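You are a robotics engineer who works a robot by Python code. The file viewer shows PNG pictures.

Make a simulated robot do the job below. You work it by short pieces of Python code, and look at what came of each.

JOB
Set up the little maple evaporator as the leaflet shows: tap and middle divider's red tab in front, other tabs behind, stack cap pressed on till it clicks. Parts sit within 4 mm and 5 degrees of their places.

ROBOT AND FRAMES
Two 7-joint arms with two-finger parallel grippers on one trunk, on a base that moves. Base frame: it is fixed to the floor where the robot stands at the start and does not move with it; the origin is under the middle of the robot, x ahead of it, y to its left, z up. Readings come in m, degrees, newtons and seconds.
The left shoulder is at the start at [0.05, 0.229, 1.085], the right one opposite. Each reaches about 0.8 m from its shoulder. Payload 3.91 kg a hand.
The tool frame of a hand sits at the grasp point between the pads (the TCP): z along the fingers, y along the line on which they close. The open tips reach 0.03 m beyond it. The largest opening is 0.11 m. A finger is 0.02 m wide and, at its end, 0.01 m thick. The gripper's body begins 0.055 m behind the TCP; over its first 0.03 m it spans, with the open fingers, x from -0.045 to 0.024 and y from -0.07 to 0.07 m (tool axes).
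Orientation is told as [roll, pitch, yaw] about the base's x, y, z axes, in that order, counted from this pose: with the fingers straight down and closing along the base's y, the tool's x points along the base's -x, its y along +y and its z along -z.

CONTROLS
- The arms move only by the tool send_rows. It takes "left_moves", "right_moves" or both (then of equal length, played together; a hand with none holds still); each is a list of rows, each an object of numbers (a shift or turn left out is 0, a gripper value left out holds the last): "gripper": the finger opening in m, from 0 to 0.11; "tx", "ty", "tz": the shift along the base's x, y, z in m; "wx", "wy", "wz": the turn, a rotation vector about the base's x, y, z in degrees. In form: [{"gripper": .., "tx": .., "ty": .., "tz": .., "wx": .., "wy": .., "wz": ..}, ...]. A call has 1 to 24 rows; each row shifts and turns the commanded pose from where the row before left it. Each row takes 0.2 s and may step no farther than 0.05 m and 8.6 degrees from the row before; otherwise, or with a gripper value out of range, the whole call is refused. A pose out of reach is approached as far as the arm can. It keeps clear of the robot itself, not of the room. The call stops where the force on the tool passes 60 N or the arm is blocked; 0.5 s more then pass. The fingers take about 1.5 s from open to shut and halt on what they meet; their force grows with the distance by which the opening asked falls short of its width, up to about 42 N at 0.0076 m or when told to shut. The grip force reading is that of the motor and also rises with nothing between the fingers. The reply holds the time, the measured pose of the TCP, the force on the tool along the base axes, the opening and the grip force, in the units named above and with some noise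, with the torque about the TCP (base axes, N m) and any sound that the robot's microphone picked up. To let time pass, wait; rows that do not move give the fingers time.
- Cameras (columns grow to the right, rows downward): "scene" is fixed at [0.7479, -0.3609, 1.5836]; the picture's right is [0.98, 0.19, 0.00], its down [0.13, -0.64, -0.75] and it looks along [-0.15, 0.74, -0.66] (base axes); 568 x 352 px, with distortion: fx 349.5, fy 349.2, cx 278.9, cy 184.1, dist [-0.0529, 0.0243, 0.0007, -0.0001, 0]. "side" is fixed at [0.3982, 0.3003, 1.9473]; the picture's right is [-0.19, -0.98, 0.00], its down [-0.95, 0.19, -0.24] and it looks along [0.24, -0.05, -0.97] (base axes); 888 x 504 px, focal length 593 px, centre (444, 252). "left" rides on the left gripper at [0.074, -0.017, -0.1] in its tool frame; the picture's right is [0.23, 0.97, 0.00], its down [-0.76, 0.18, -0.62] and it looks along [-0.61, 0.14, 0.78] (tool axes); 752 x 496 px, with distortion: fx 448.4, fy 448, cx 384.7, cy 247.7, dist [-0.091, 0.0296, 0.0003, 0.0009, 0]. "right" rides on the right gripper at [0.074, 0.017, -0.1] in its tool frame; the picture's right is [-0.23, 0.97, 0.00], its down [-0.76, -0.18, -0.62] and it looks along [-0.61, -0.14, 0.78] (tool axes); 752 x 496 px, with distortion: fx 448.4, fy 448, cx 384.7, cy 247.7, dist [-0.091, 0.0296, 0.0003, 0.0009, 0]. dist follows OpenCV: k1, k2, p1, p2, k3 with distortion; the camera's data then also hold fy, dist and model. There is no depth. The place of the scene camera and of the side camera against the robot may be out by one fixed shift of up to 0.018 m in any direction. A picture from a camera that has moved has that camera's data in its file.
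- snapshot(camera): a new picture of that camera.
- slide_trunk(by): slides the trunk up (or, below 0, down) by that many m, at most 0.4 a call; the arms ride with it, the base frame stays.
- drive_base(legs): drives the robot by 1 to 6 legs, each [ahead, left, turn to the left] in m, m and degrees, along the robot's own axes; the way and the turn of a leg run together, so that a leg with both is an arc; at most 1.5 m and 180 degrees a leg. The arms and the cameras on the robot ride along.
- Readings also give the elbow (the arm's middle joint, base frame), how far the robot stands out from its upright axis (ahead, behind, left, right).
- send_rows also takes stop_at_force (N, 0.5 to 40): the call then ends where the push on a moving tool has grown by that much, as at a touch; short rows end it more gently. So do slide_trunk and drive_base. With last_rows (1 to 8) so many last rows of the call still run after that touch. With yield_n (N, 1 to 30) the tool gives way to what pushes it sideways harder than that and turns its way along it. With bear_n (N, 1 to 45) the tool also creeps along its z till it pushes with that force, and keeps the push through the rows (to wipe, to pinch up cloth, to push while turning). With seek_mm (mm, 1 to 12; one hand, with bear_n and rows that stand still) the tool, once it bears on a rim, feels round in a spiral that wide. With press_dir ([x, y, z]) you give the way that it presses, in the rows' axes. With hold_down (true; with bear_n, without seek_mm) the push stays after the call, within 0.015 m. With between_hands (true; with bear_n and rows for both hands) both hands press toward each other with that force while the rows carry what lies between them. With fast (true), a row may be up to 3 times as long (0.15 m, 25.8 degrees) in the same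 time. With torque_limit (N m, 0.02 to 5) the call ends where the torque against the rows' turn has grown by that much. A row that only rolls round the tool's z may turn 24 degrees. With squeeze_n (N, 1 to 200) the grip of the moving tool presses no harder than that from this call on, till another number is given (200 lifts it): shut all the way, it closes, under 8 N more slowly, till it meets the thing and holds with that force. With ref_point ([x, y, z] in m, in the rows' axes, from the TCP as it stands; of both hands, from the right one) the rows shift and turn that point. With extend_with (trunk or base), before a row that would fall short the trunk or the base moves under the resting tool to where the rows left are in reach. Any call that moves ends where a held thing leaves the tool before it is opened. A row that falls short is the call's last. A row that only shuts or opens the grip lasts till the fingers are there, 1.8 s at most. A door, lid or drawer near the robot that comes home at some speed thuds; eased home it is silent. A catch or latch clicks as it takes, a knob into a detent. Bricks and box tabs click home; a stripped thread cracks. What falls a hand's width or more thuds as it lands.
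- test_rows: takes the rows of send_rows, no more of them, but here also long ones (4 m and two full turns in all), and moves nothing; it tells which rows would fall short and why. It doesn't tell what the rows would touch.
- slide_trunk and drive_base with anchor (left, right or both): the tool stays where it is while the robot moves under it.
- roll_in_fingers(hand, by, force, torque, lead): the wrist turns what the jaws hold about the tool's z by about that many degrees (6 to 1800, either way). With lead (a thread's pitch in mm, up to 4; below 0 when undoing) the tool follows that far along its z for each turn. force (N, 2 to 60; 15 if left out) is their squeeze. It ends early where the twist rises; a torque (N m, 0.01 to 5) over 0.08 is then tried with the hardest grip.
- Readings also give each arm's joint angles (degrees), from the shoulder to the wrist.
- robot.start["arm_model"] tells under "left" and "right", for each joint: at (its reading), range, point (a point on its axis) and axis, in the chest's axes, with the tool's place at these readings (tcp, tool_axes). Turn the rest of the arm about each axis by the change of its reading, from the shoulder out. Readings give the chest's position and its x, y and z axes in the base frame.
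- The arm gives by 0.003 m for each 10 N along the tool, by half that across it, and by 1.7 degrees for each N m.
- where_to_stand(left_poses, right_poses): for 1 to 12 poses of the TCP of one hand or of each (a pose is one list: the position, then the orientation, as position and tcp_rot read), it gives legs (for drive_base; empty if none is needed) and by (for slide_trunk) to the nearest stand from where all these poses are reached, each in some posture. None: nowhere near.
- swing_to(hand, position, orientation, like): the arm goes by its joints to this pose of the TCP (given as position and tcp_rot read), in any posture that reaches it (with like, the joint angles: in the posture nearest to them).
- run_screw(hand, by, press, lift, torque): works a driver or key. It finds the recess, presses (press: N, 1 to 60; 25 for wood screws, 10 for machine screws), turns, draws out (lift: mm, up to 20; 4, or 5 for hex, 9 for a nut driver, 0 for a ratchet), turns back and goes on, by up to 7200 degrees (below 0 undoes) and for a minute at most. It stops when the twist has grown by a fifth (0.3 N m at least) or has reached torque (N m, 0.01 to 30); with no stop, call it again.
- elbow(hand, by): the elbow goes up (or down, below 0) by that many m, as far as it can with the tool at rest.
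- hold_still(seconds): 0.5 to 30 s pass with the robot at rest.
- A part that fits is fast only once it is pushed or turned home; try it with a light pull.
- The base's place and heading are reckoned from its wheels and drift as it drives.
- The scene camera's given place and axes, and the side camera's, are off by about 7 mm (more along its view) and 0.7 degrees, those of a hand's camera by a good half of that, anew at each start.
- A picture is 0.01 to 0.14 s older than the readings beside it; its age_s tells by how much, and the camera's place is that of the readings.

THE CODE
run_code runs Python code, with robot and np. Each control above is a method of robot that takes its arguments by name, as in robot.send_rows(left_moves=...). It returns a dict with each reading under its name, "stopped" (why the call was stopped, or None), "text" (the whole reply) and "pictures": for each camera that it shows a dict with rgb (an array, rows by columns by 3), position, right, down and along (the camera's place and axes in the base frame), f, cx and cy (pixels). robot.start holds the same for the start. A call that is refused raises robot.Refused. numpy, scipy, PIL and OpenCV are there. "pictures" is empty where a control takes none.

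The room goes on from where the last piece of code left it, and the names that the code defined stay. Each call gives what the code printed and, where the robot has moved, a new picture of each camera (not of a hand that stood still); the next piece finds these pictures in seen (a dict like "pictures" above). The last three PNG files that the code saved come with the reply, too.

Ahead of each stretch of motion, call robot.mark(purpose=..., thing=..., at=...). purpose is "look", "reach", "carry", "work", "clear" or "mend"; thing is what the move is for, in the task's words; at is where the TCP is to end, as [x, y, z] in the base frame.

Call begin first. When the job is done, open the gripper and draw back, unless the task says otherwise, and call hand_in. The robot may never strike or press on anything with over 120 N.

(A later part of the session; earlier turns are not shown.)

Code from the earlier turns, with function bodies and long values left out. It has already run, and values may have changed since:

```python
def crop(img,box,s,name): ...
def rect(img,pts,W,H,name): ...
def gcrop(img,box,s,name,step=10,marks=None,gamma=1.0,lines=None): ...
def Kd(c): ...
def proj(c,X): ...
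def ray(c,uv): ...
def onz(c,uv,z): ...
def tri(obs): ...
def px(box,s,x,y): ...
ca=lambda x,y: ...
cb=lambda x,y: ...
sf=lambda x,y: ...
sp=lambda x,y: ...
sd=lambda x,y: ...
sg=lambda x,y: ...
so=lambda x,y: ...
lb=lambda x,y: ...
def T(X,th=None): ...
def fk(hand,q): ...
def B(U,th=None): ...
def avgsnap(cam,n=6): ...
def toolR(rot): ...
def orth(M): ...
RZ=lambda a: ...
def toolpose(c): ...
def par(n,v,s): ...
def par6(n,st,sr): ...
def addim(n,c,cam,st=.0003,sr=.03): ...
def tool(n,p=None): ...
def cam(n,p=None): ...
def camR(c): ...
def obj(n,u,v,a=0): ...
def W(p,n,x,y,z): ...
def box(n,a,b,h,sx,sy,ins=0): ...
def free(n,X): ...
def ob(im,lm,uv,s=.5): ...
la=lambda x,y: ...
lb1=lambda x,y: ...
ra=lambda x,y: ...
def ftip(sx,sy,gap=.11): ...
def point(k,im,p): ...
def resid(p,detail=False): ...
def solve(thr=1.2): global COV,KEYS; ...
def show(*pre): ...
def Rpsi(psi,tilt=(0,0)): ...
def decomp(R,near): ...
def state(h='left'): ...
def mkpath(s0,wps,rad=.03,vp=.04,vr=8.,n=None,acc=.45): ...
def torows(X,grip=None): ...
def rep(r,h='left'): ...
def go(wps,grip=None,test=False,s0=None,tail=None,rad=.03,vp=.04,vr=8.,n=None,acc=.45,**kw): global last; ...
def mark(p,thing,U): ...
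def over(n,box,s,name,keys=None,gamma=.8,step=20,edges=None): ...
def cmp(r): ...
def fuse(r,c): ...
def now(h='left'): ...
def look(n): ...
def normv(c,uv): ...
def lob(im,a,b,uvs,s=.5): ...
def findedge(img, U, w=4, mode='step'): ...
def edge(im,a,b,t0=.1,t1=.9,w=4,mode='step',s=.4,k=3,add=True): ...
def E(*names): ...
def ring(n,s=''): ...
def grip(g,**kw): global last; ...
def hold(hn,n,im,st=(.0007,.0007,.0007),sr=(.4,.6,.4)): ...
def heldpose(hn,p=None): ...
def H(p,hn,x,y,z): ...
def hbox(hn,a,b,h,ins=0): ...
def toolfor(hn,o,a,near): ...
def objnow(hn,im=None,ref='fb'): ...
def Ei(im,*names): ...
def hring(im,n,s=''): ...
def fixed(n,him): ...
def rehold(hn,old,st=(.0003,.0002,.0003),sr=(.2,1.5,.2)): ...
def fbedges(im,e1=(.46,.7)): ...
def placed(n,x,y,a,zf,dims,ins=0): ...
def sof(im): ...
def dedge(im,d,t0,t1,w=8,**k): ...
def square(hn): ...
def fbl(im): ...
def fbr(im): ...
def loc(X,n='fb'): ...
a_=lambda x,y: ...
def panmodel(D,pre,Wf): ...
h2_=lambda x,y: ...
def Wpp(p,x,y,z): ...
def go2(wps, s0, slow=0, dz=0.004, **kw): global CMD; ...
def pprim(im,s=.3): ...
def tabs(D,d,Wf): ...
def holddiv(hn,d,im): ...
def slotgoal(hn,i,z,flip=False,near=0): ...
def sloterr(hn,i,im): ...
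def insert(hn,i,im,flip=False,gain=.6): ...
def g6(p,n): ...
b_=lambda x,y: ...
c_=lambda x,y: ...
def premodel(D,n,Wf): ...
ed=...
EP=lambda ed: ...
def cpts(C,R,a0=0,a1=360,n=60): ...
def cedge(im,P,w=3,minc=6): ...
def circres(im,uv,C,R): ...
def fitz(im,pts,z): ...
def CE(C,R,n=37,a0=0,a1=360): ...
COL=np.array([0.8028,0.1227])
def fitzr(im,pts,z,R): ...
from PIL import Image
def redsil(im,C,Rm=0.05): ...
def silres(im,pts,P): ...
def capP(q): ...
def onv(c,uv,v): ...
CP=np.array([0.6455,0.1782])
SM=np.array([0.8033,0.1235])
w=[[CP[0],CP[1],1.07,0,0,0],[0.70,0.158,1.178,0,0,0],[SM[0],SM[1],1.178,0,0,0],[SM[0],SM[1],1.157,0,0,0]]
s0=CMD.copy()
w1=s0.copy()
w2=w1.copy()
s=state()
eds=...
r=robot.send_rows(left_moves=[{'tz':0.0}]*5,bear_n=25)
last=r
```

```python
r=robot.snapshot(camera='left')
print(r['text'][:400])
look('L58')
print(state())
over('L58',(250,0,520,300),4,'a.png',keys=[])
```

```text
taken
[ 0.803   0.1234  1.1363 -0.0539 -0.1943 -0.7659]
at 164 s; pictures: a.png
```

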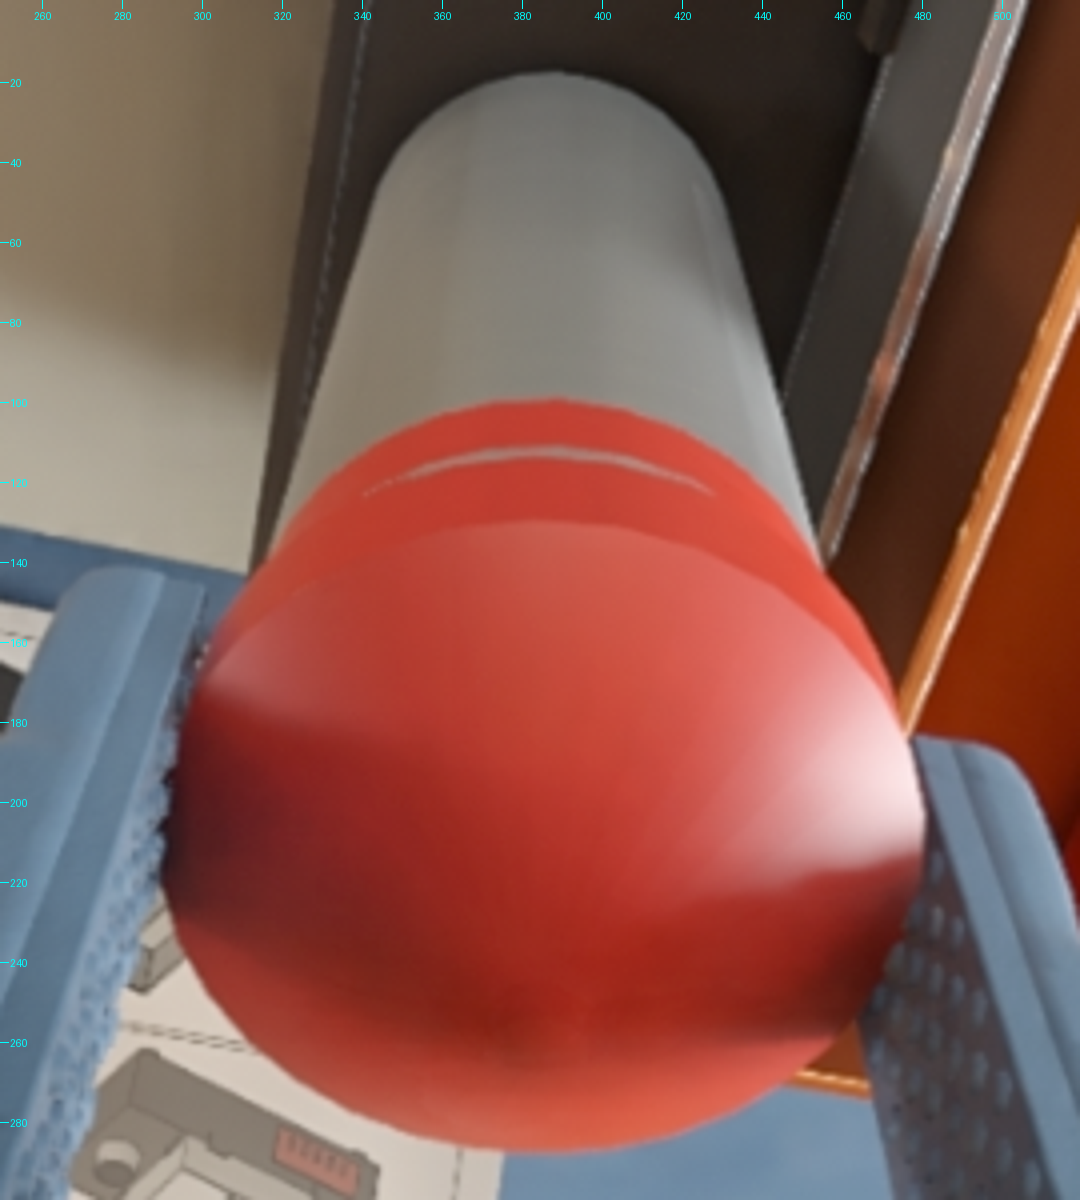

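```python
mark('work','stack cap',[SM[0],SM[1],1.141])
up=0
r=robot.send_rows(left_moves=[{'tz':0.003},{'tz':0.003}]); up+=0.006
last=r; print(r['left_position'],r['left_wrist_force'],r.get('heard'))
Fz=r['left_wrist_force'][2]; z=r['left_position'][2]
if z<1.139 and Fz>-3:
    more=min(0.009,max(Fz,0)*0.0004+1.1405-z)
    r=robot.send_rows(left_moves=[{'tz':more/3}]*3+[{'tz':0.0}]*2); up+=more
    last=r; print(more,r['left_position'],r['left_wrist_force'],r.get('left_mean force'),r.get('heard'))
look('L59'); fixed('59','L59')
print(state())
over('L59',(250,0,520,300),4,'a.png',keys=[])
over('C59',(280,80,350,185),10,'b.png',keys=[])
```

```text
[0.6839, 0.4378, 1.136] [-1.6, -2.2, 15.9] None
0.009 [0.6849, 0.4403, 1.1353] [0.5, -0.8, -0.5] [0.41, -1.35, -0.24] None
[ 0.804   0.1249  1.1365 -0.052  -0.3618 -0.3915]
at 166 s; pictures: scene, side, a.png, b.png
```

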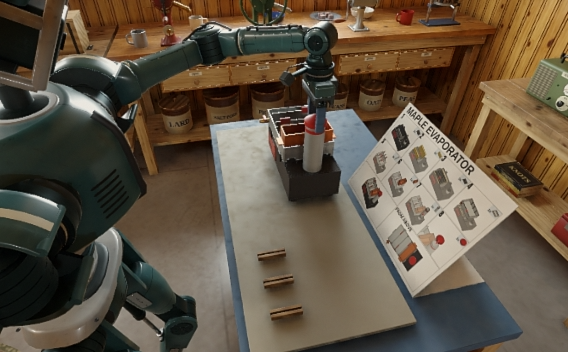

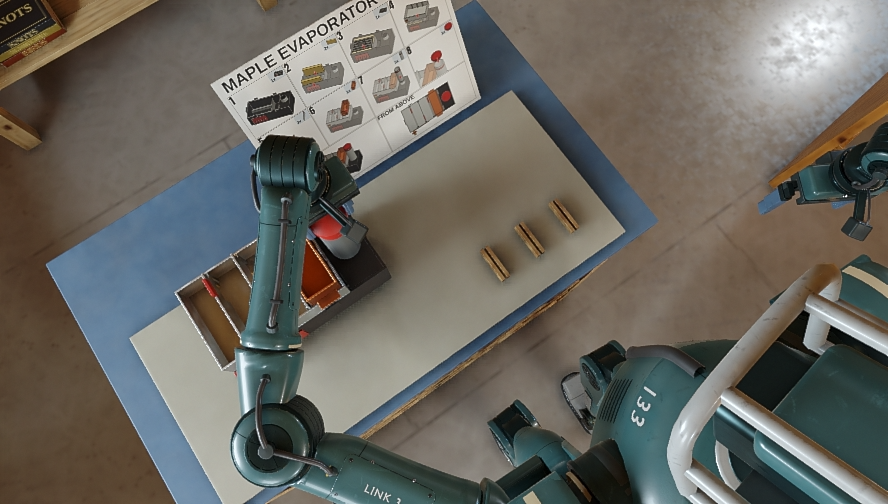

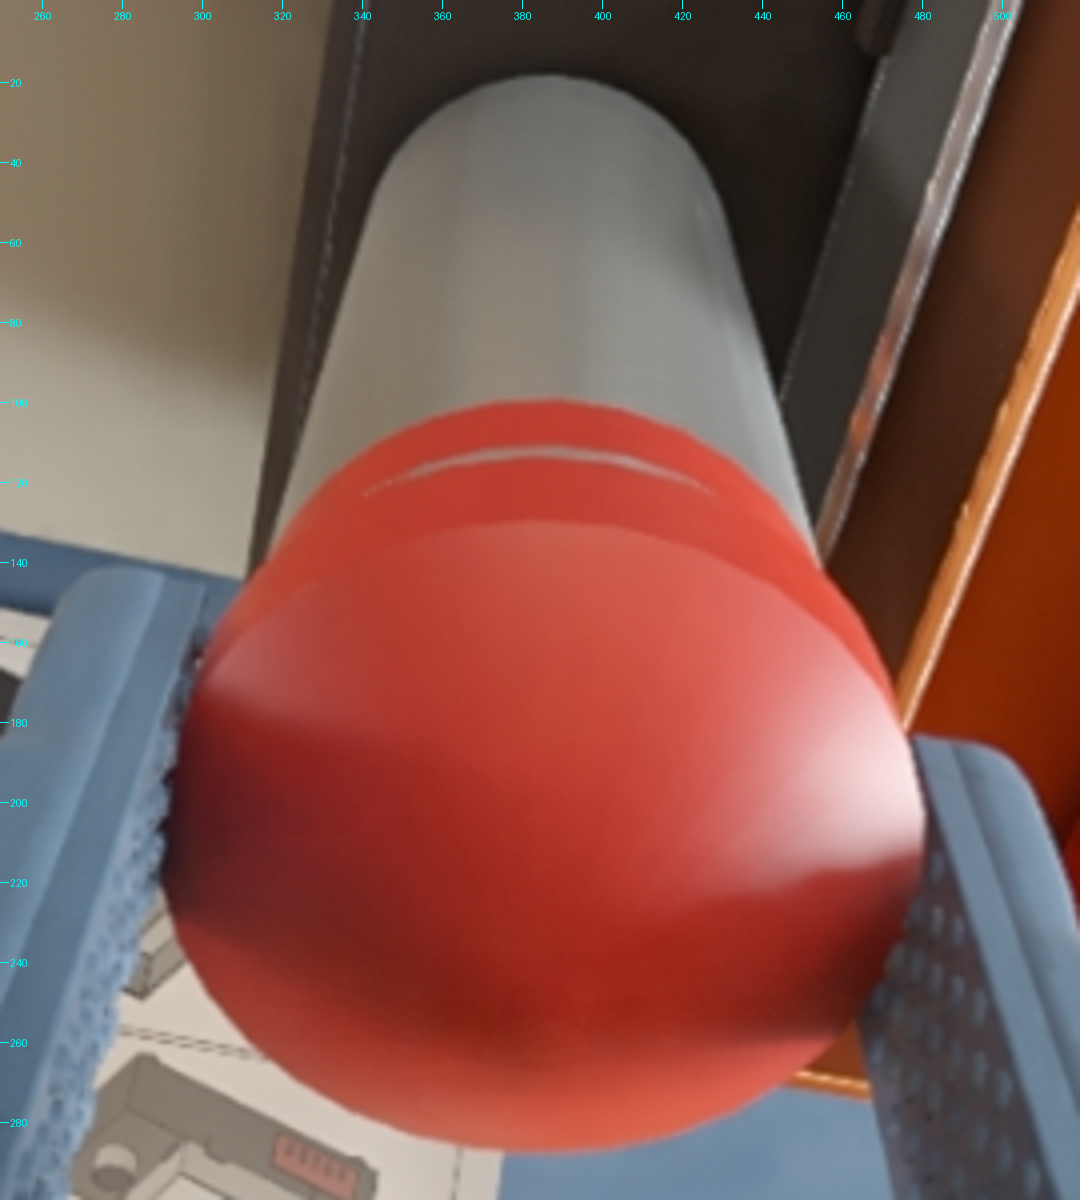

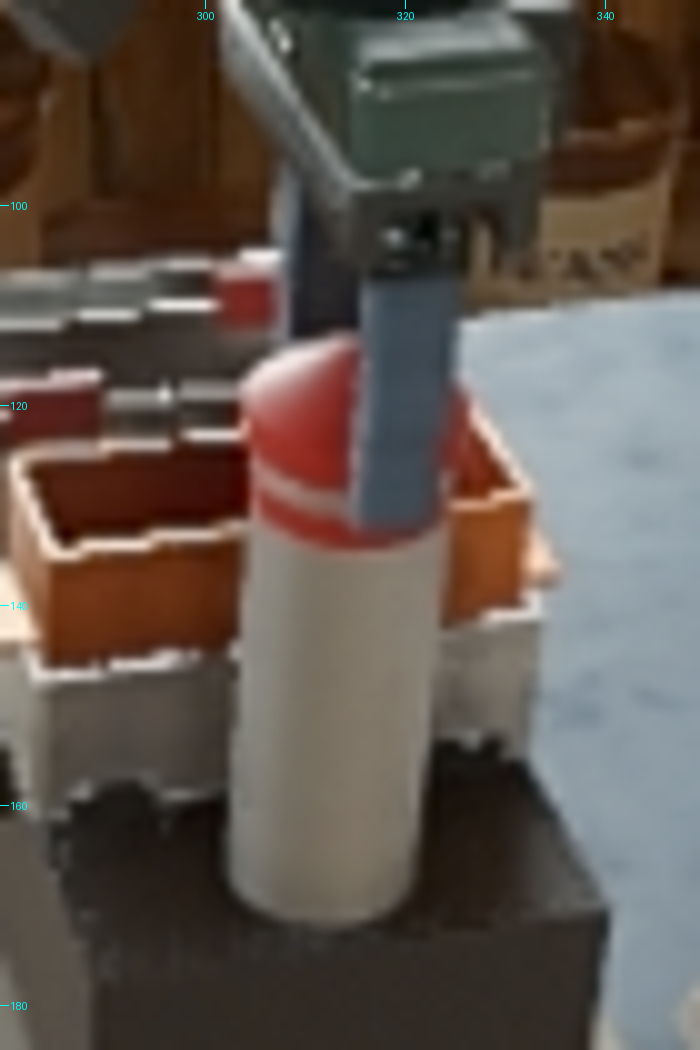

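```python
s0=np.array([0.804,0.1249,1.1365,0,0,0]); w1=s0+[-0.0003,-0.0008,0.0035,0,0,0]
r=go([w1],s0=s0,vp=0.002,tail=[{'tz':0.0}]*2)
look('L60'); fixed('60','L60')
print(state())
over('L60',(250,0,520,300),4,'a.png',keys=[])
over('C60',(280,80,350,185),10,'b.png',keys=[])
for im in ['L57','L59','L60']:
    a=cam(im)['rgb'][90:120,380:390].astype(float).mean(1); print(im,np.round(a[:,1]).astype(int))
```

```text
t 167.4 pose [ 803.9  123.6 1139.7] [-0.01 -0.08 -0.26] F [ 0.3 -0.1 -1.8] M [-0.01 -0.01  0.02] gap 0.0563 41.6 q [96.3, 39.0, -84.1, 76.1, 92.3, -100.5, 40.2] elb [0.5664 0.2978 1.274 ] stop None
   | left_mean force: [-0.14, 0.39, -1.92]
   | right_mean force: [0.2, 0.41, -0.1]
   | left joints allow a turn about the tool's z of: [210.0, -130.0]
   | stops so far: 1
[ 0.8039  0.1236  1.1397 -0.0118 -0.0829 -0.255 ]
L57 [105 104 104 105 105 105 104  99  83  55  43  42  42  42  41  41  41  41  43  59  90 101 102  92  61  44  42  42  42  42]
L59 [113 113 113 114 114 114 114 113 110  98  70  49  45  44  44  44  44  44  43  45  49  69  94  96  67  47  45  44  44  44]
L60 [109 109 109 109 110 110 110 109 106  95  68  48  43  43  43  42  42  42  42  43  48  67  91  93  65  46  43  43  43  43]
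at 167 s; pictures: scene, left, side, a.png, b.png
```

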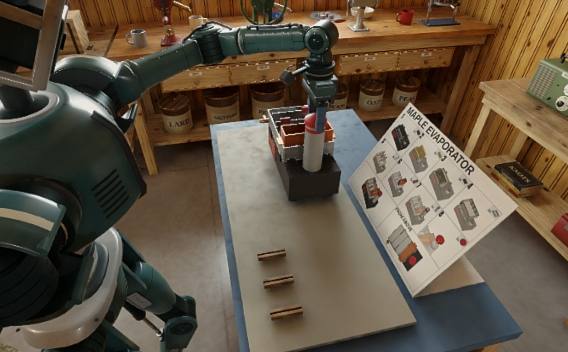

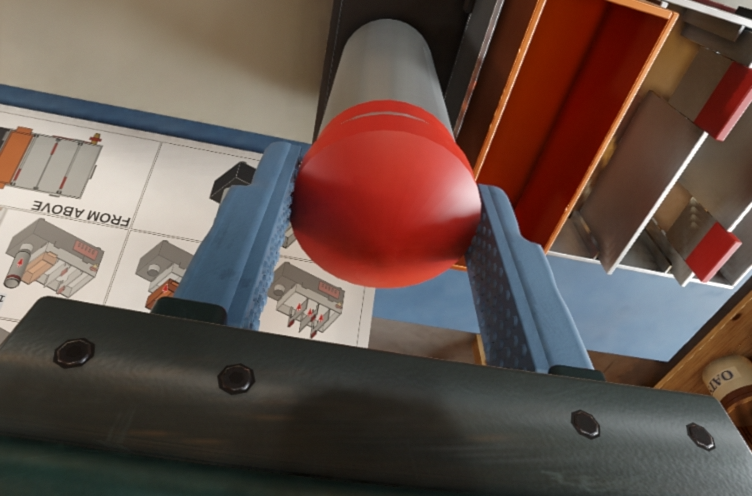

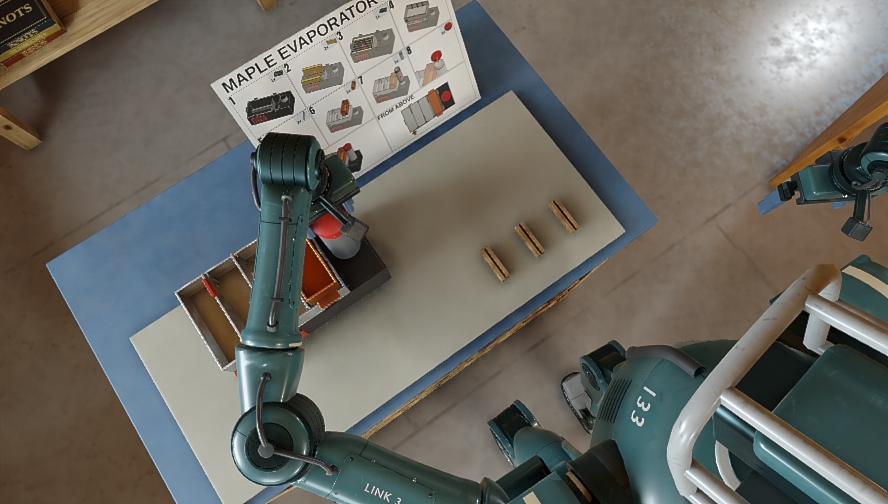

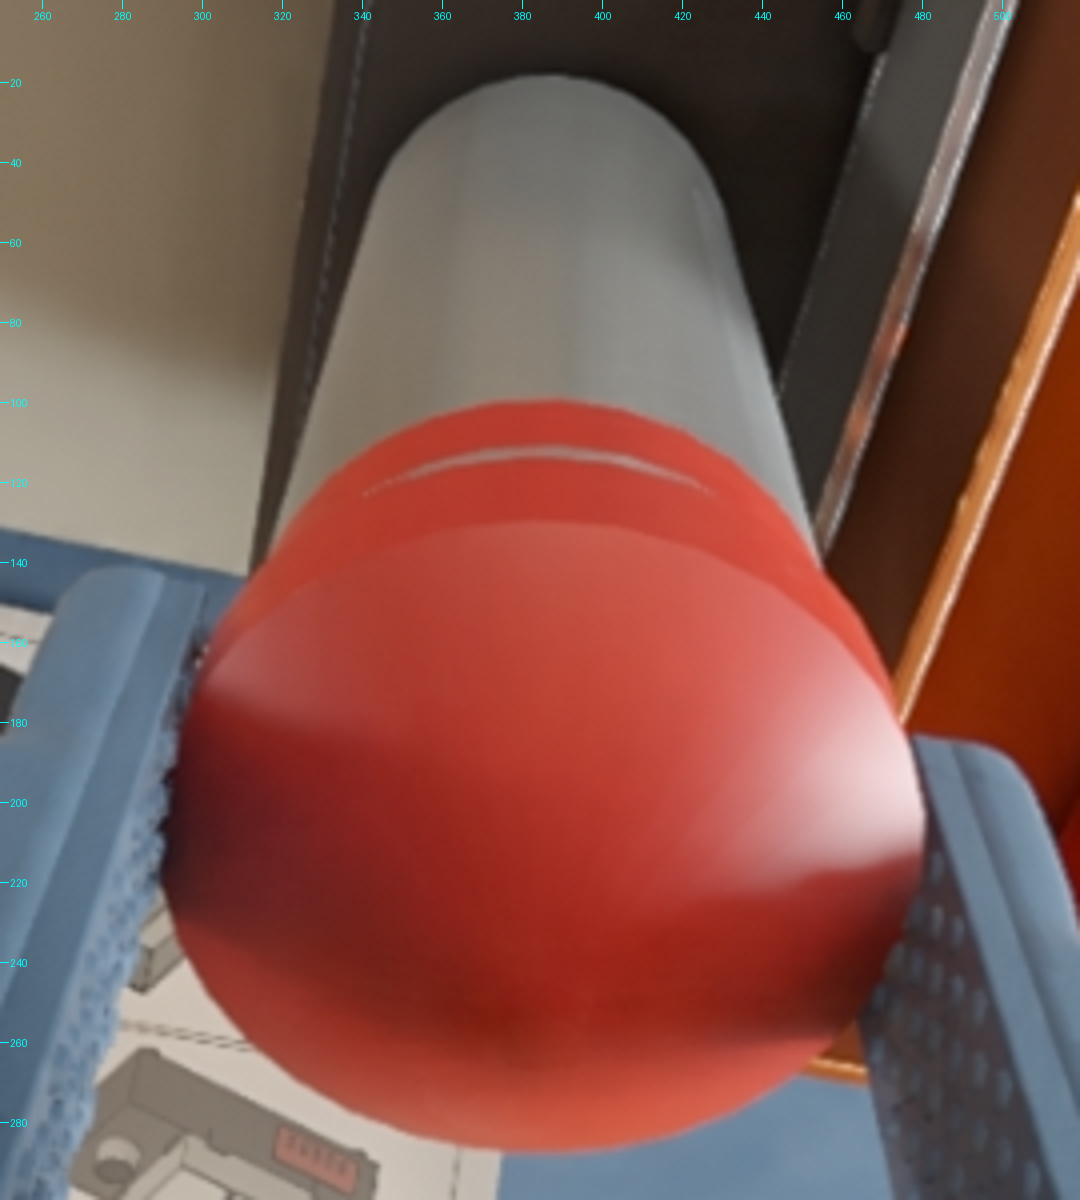

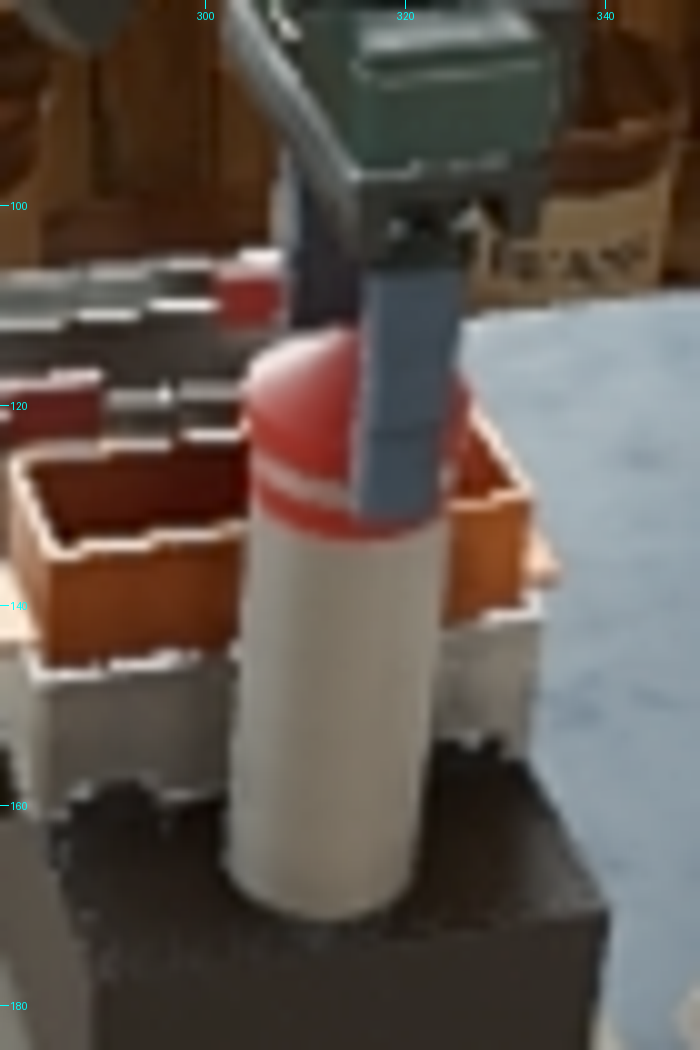

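```python
mark('work','stack cap',[SM[0],SM[1],1.136])
s0=w1.copy(); w1=s0+[-0.0004,-0.0005,-0.0050,0,0,0]
r=go([w1],s0=s0,vp=0.002,stop_at_force=5)
s0=w1.copy()
mark('clear','stack cap',[0.60,0.125,1.19])
grip(0.082)
r=go2([[s0[0],s0[1],1.185,0,0,0],[0.60,0.125,1.19,0,0,0]],s0,rad=0.025)
look('L61'); fixed('61','L61')
print(state())
over('S61',(165,180,400,390),6,'a.png',keys=[])
over('C61',(255,90,355,205),10,'b.png',keys=[])
eds=CE([*COL,1.111],0.0285)+CE([*COL,1.123],0.0285)+CE([*COL,0.971],0.0263)
over('L61',(0,0,752,496),2,'c.png',keys=[],edges=eds+EP(ed))
```

```text
t 168.6 pose [ 803.4  122.8 1136.9] [ 0.   -0.03 -0.42] F [0.4 1.2 1.4] M [ 0.09 -0.06  0.  ] gap 0.0563 42.0 q [95.9, 39.2, -84.1, 76.6, 92.0, -100.1, 40.5] elb [0.5647 0.3009 1.2714] stop None
   | left joints allow a turn about the tool's z of: [210.0, -130.0]
   | stops so far: 1
t 169.4 pose [ 803.3  123.2 1135.4] [0.02 0.1  0.03] F [-0.4 -0.2 -0.2] M [ 0.01 -0.02 -0.02] gap 0.0827 0.1 q [95.9, 38.9, -84.2, 76.1, 92.2, -100.4, 40.3] elb [0.5667 0.299  1.2699] stop None
   | left_mean force: [-0.3, 0.1, 0.27]
   | right_mean force: [0.22, -0.18, 0.05]
   | left joints allow a turn about the tool's z of: [210.0, -130.0]
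   | stops so far: 1
t 171.7 pose [ 600.4  123.5 1191.7] [ 0.1   0.1  -0.02] F [ 0.3 -0.5  0.6] M [-0.01  0.03 -0.01] gap 0.0827 0.1 q [106.2, 60.7, -79.8, 123.2, 110.5, -105.6, 68.8] elb [0.4788 0.3849 1.2914] stop None
   | left joints allow a turn about the tool's z of: [240.0, -100.0]
   | stops so far: 1
cmd [ 600.  125. 1190.] [0. 0. 0.]
[ 0.6004  0.1235  1.1917  0.1004  0.0976 -0.0168]
at 172 s; pictures: scene, left, side, a.png, b.png, c.png
```

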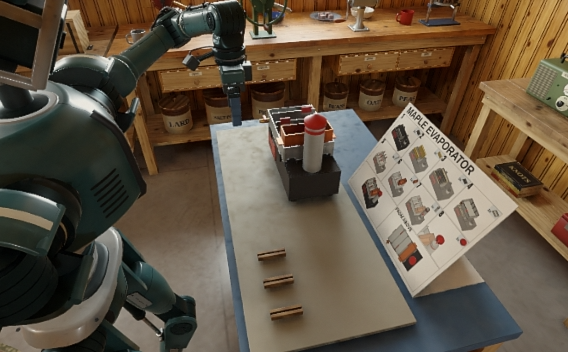

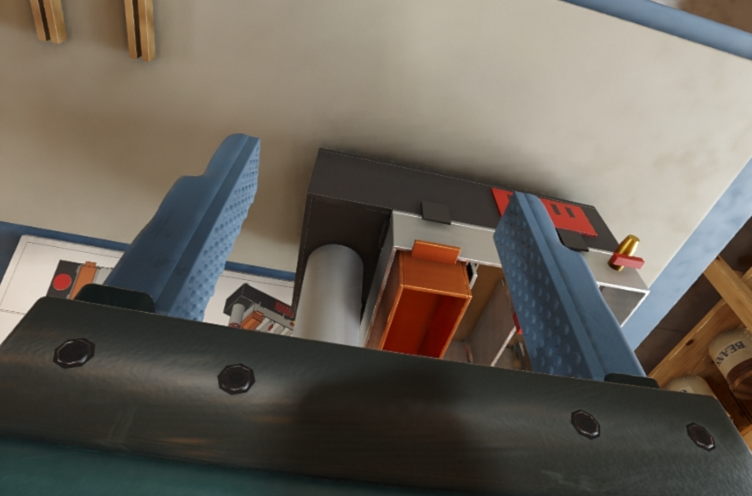

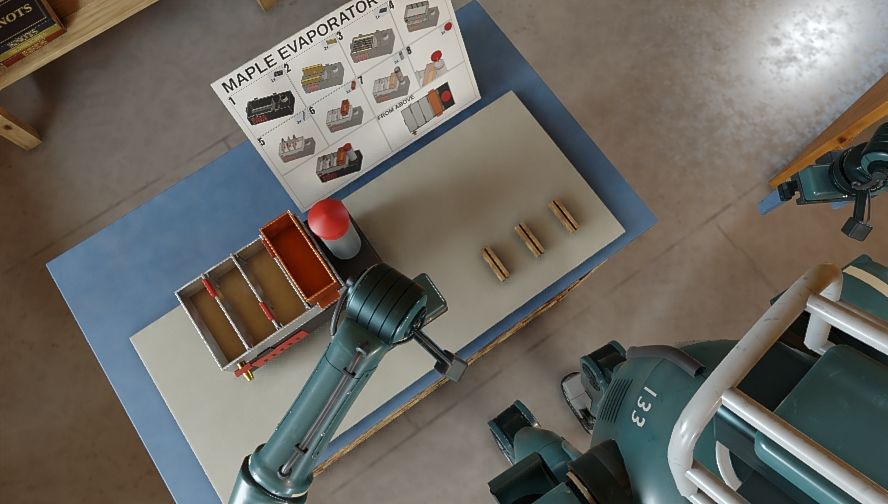

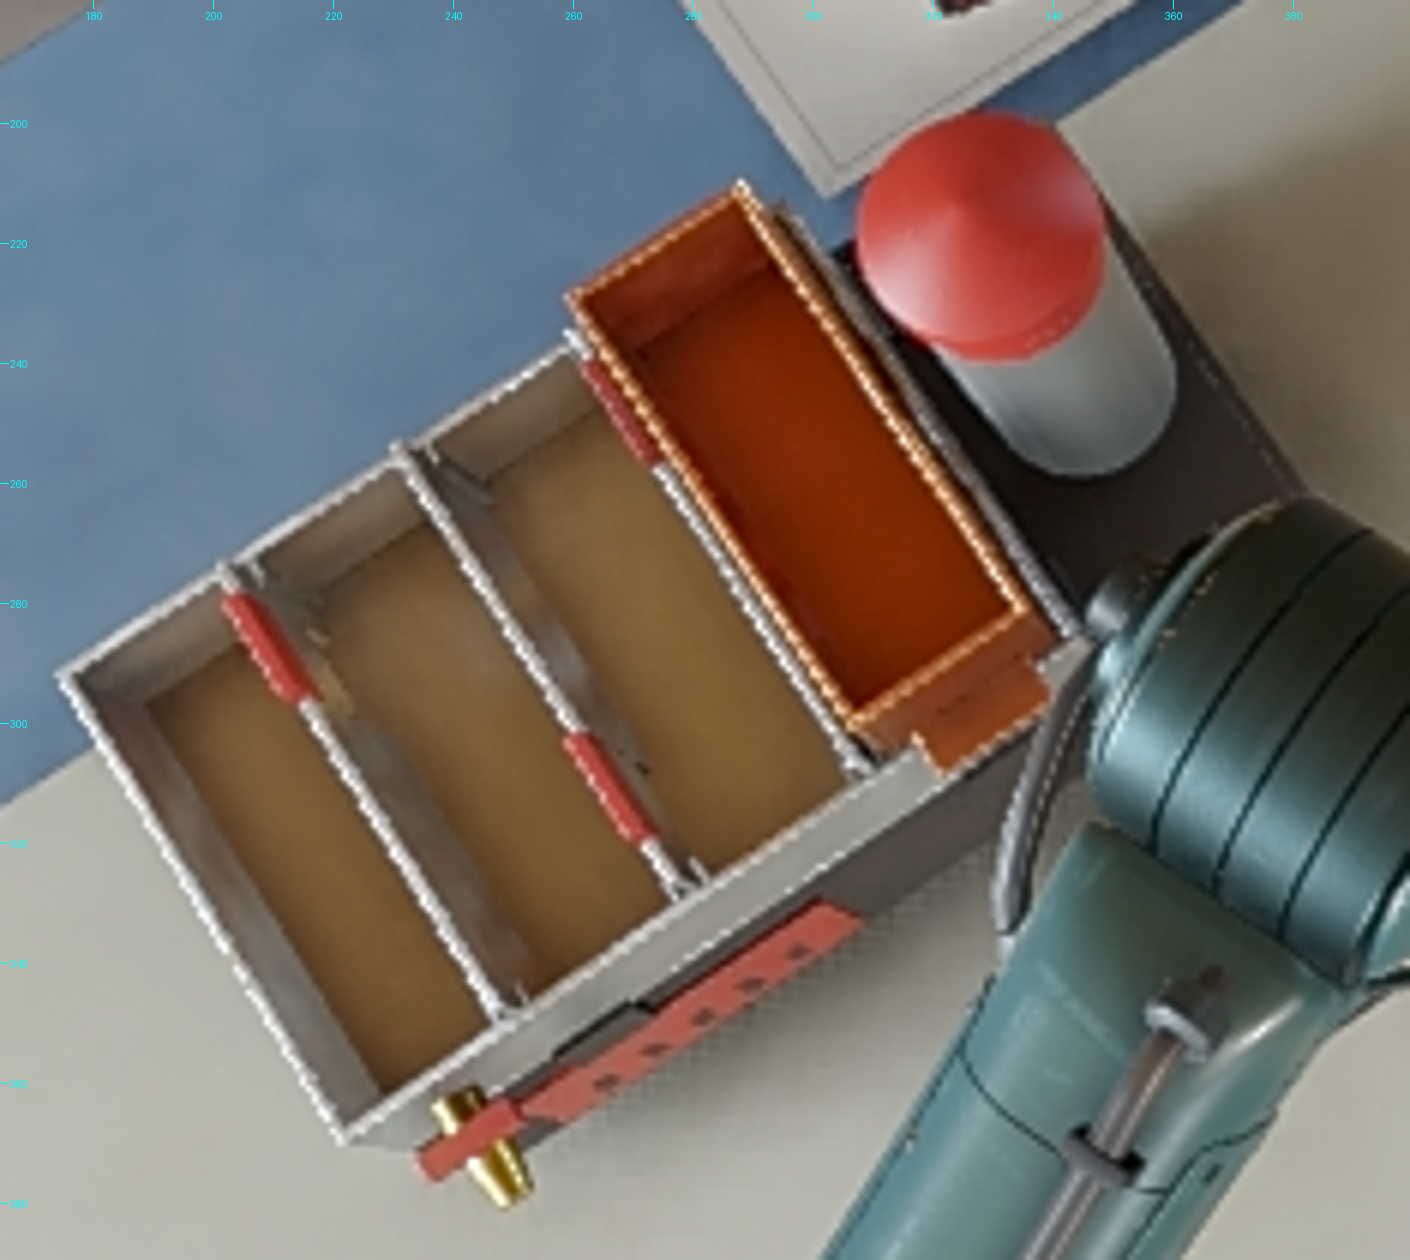

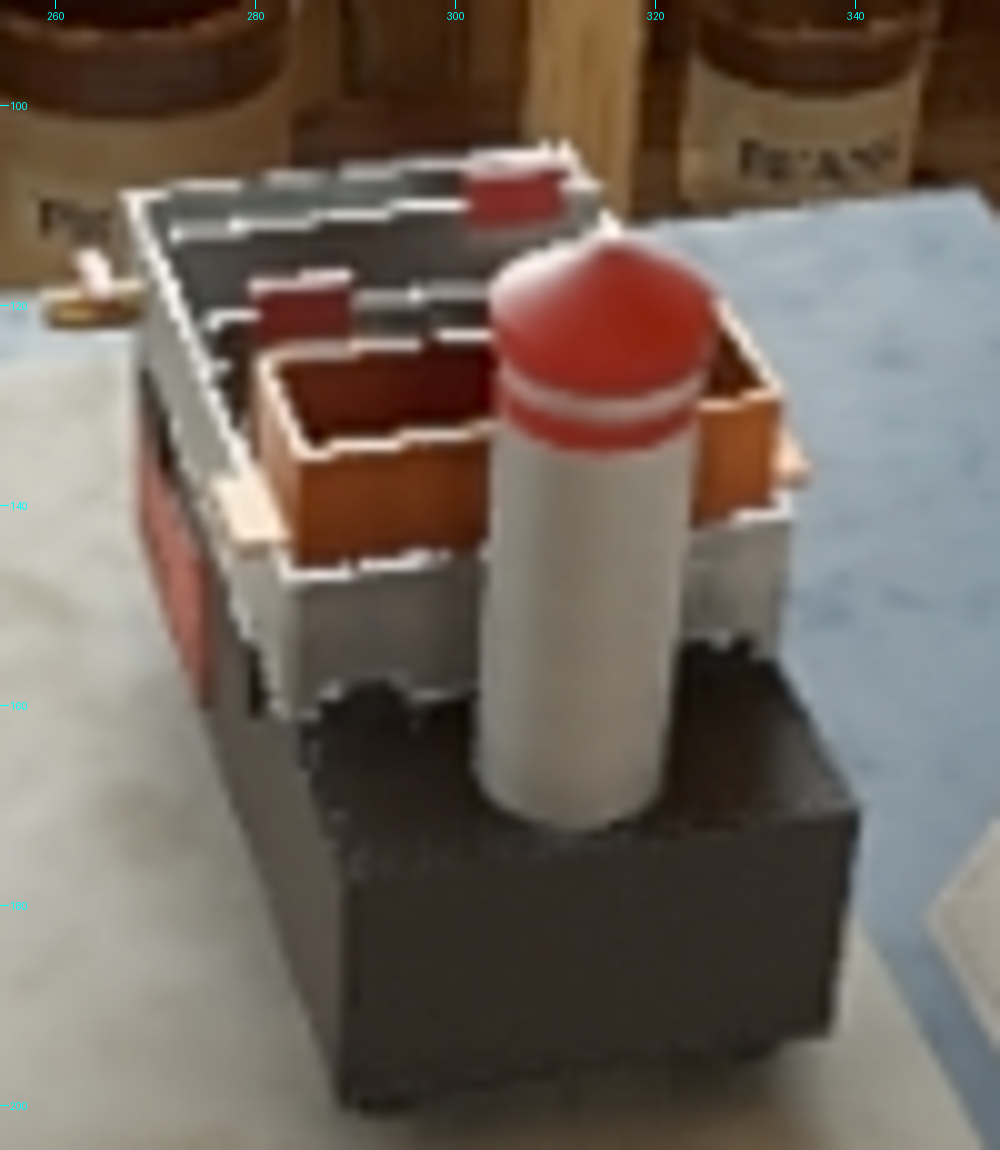

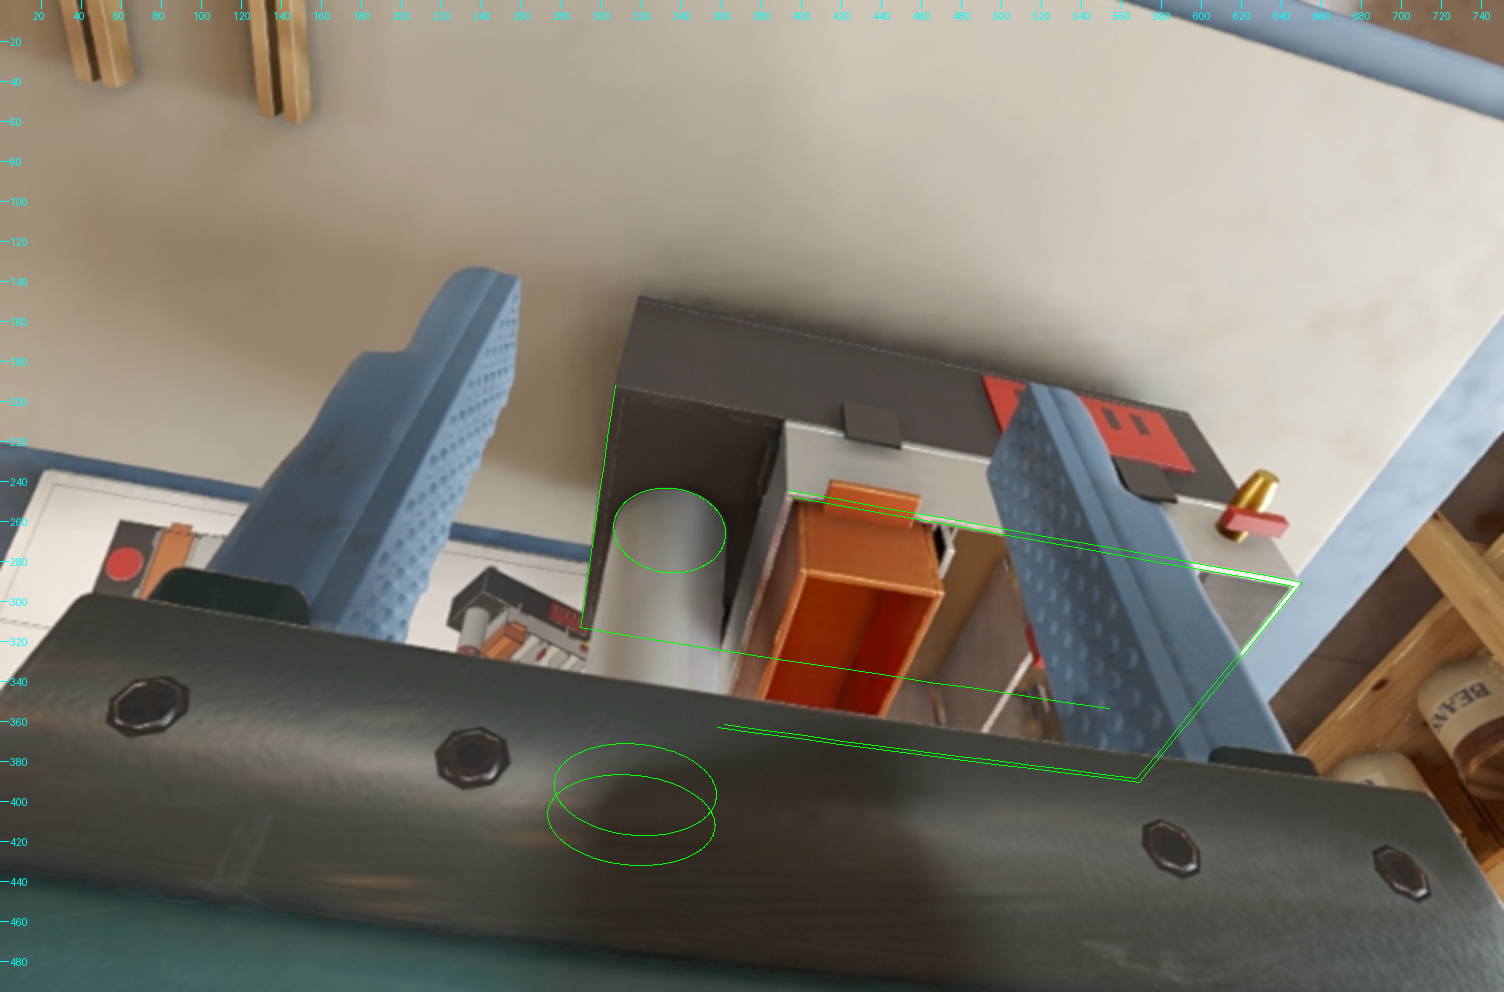

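```python
over('L61',(385,225,485,305),12,'a.png',keys=[])
c=cam('L61')
def onu(c,uv,u):
    p,d=ray(c,uv); return p+d*(u-p[0])/d[0]
print('lug root',onu(c,(455.5,262.5),0.7328),'lug tip',onu(c,(459.5,249.5),0.719))
bx=(165,180,400,390)
print([np.round(onz(cam('S61'),px(bx,6,*p),1.056),4) for p in [(741,180),(565,295),(852,728),(1028,608)]])
e=cedge('L61',cpts([*COL,0.971],0.0263,110,250,30),w=2.5); print('stack foot',fitzr('L61',e,0.971,0.0262)[0])
e=cedge('S61',cpts([*COL,1.123],0.0285,-70,100,30),w=2); print('cap',fitzr('S61',e,1.123,0.0285)[0])
Image.fromarray(np.vstack([cam('S0')['rgb'],cam('S61')['rgb']])).save('b.png')
```

```text
lug root [0.7328 0.2117 1.0227] lug tip [0.719  0.21   1.0236]
[array([0.8742, 0.1672, 1.056 ]), array([0.8735, 0.2211, 1.056 ]), array([0.7336, 0.2194, 1.056 ]), array([0.7343, 0.1665, 1.056 ])]
stack foot [0.8029 0.1232]
cap [0.8426 0.1334]
at 172 s; pictures: a.png, b.png
```

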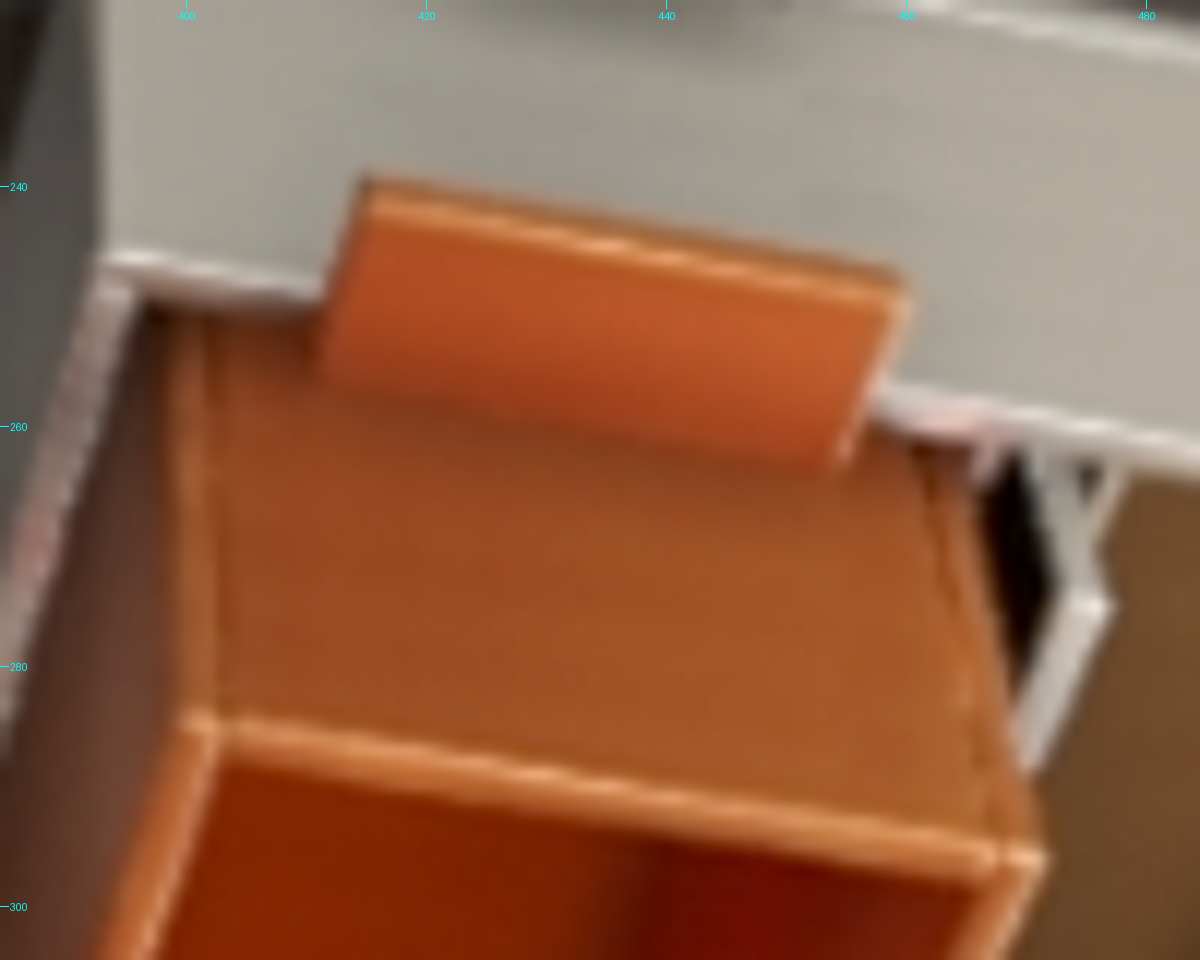

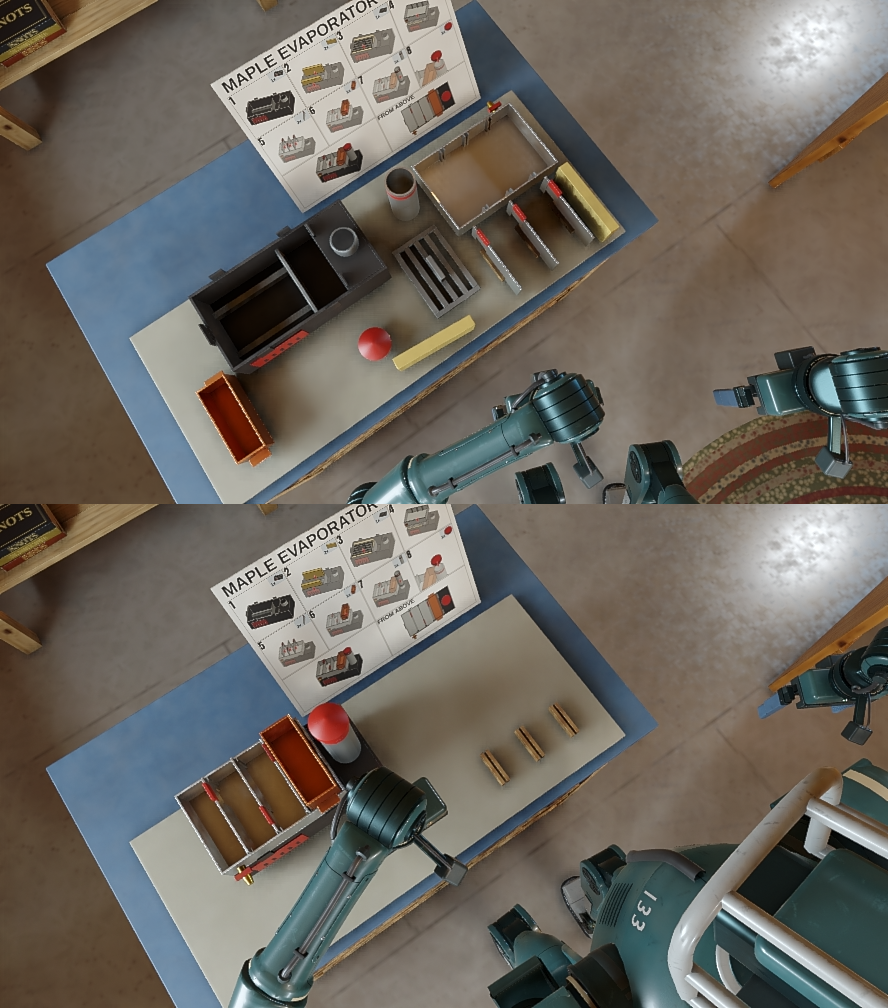

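```python
print(fitz('S61',e,1.123), COL)
X=np.array([onz(cam('S61'),p,1.123) for p in e]); print(np.round(np.hypot(X[:,0]-COL[0],X[:,1]-COL[1])*1000,1))
print('apex',onz(cam('S61'),px((165,180,400,390),6,957,205),1.140), onv(cam('C61'),px((255,90,355,205),10,615,242),COL[1]))
```

```text
[0.8017 0.1235 0.0294] [0.8028 0.1227]
[30.1 28.4 28.  27.9 28.2 28.  30.8 29.6 28.5 27.9 28.3 28.2 28.2 28.3 28.  28.5 28.5 29.9 29.1 29.2 29.8 29.5 29.5 29.5 29.9 29.8 30.2 30.1 30.2 30.2]
apex [0.8031 0.1247 1.14  ] [0.8042 0.1227 1.14  ]
at 172 s; pictures: none, as the robot has not moved
```

Request:
hand_in()

```text
Handed in.
```

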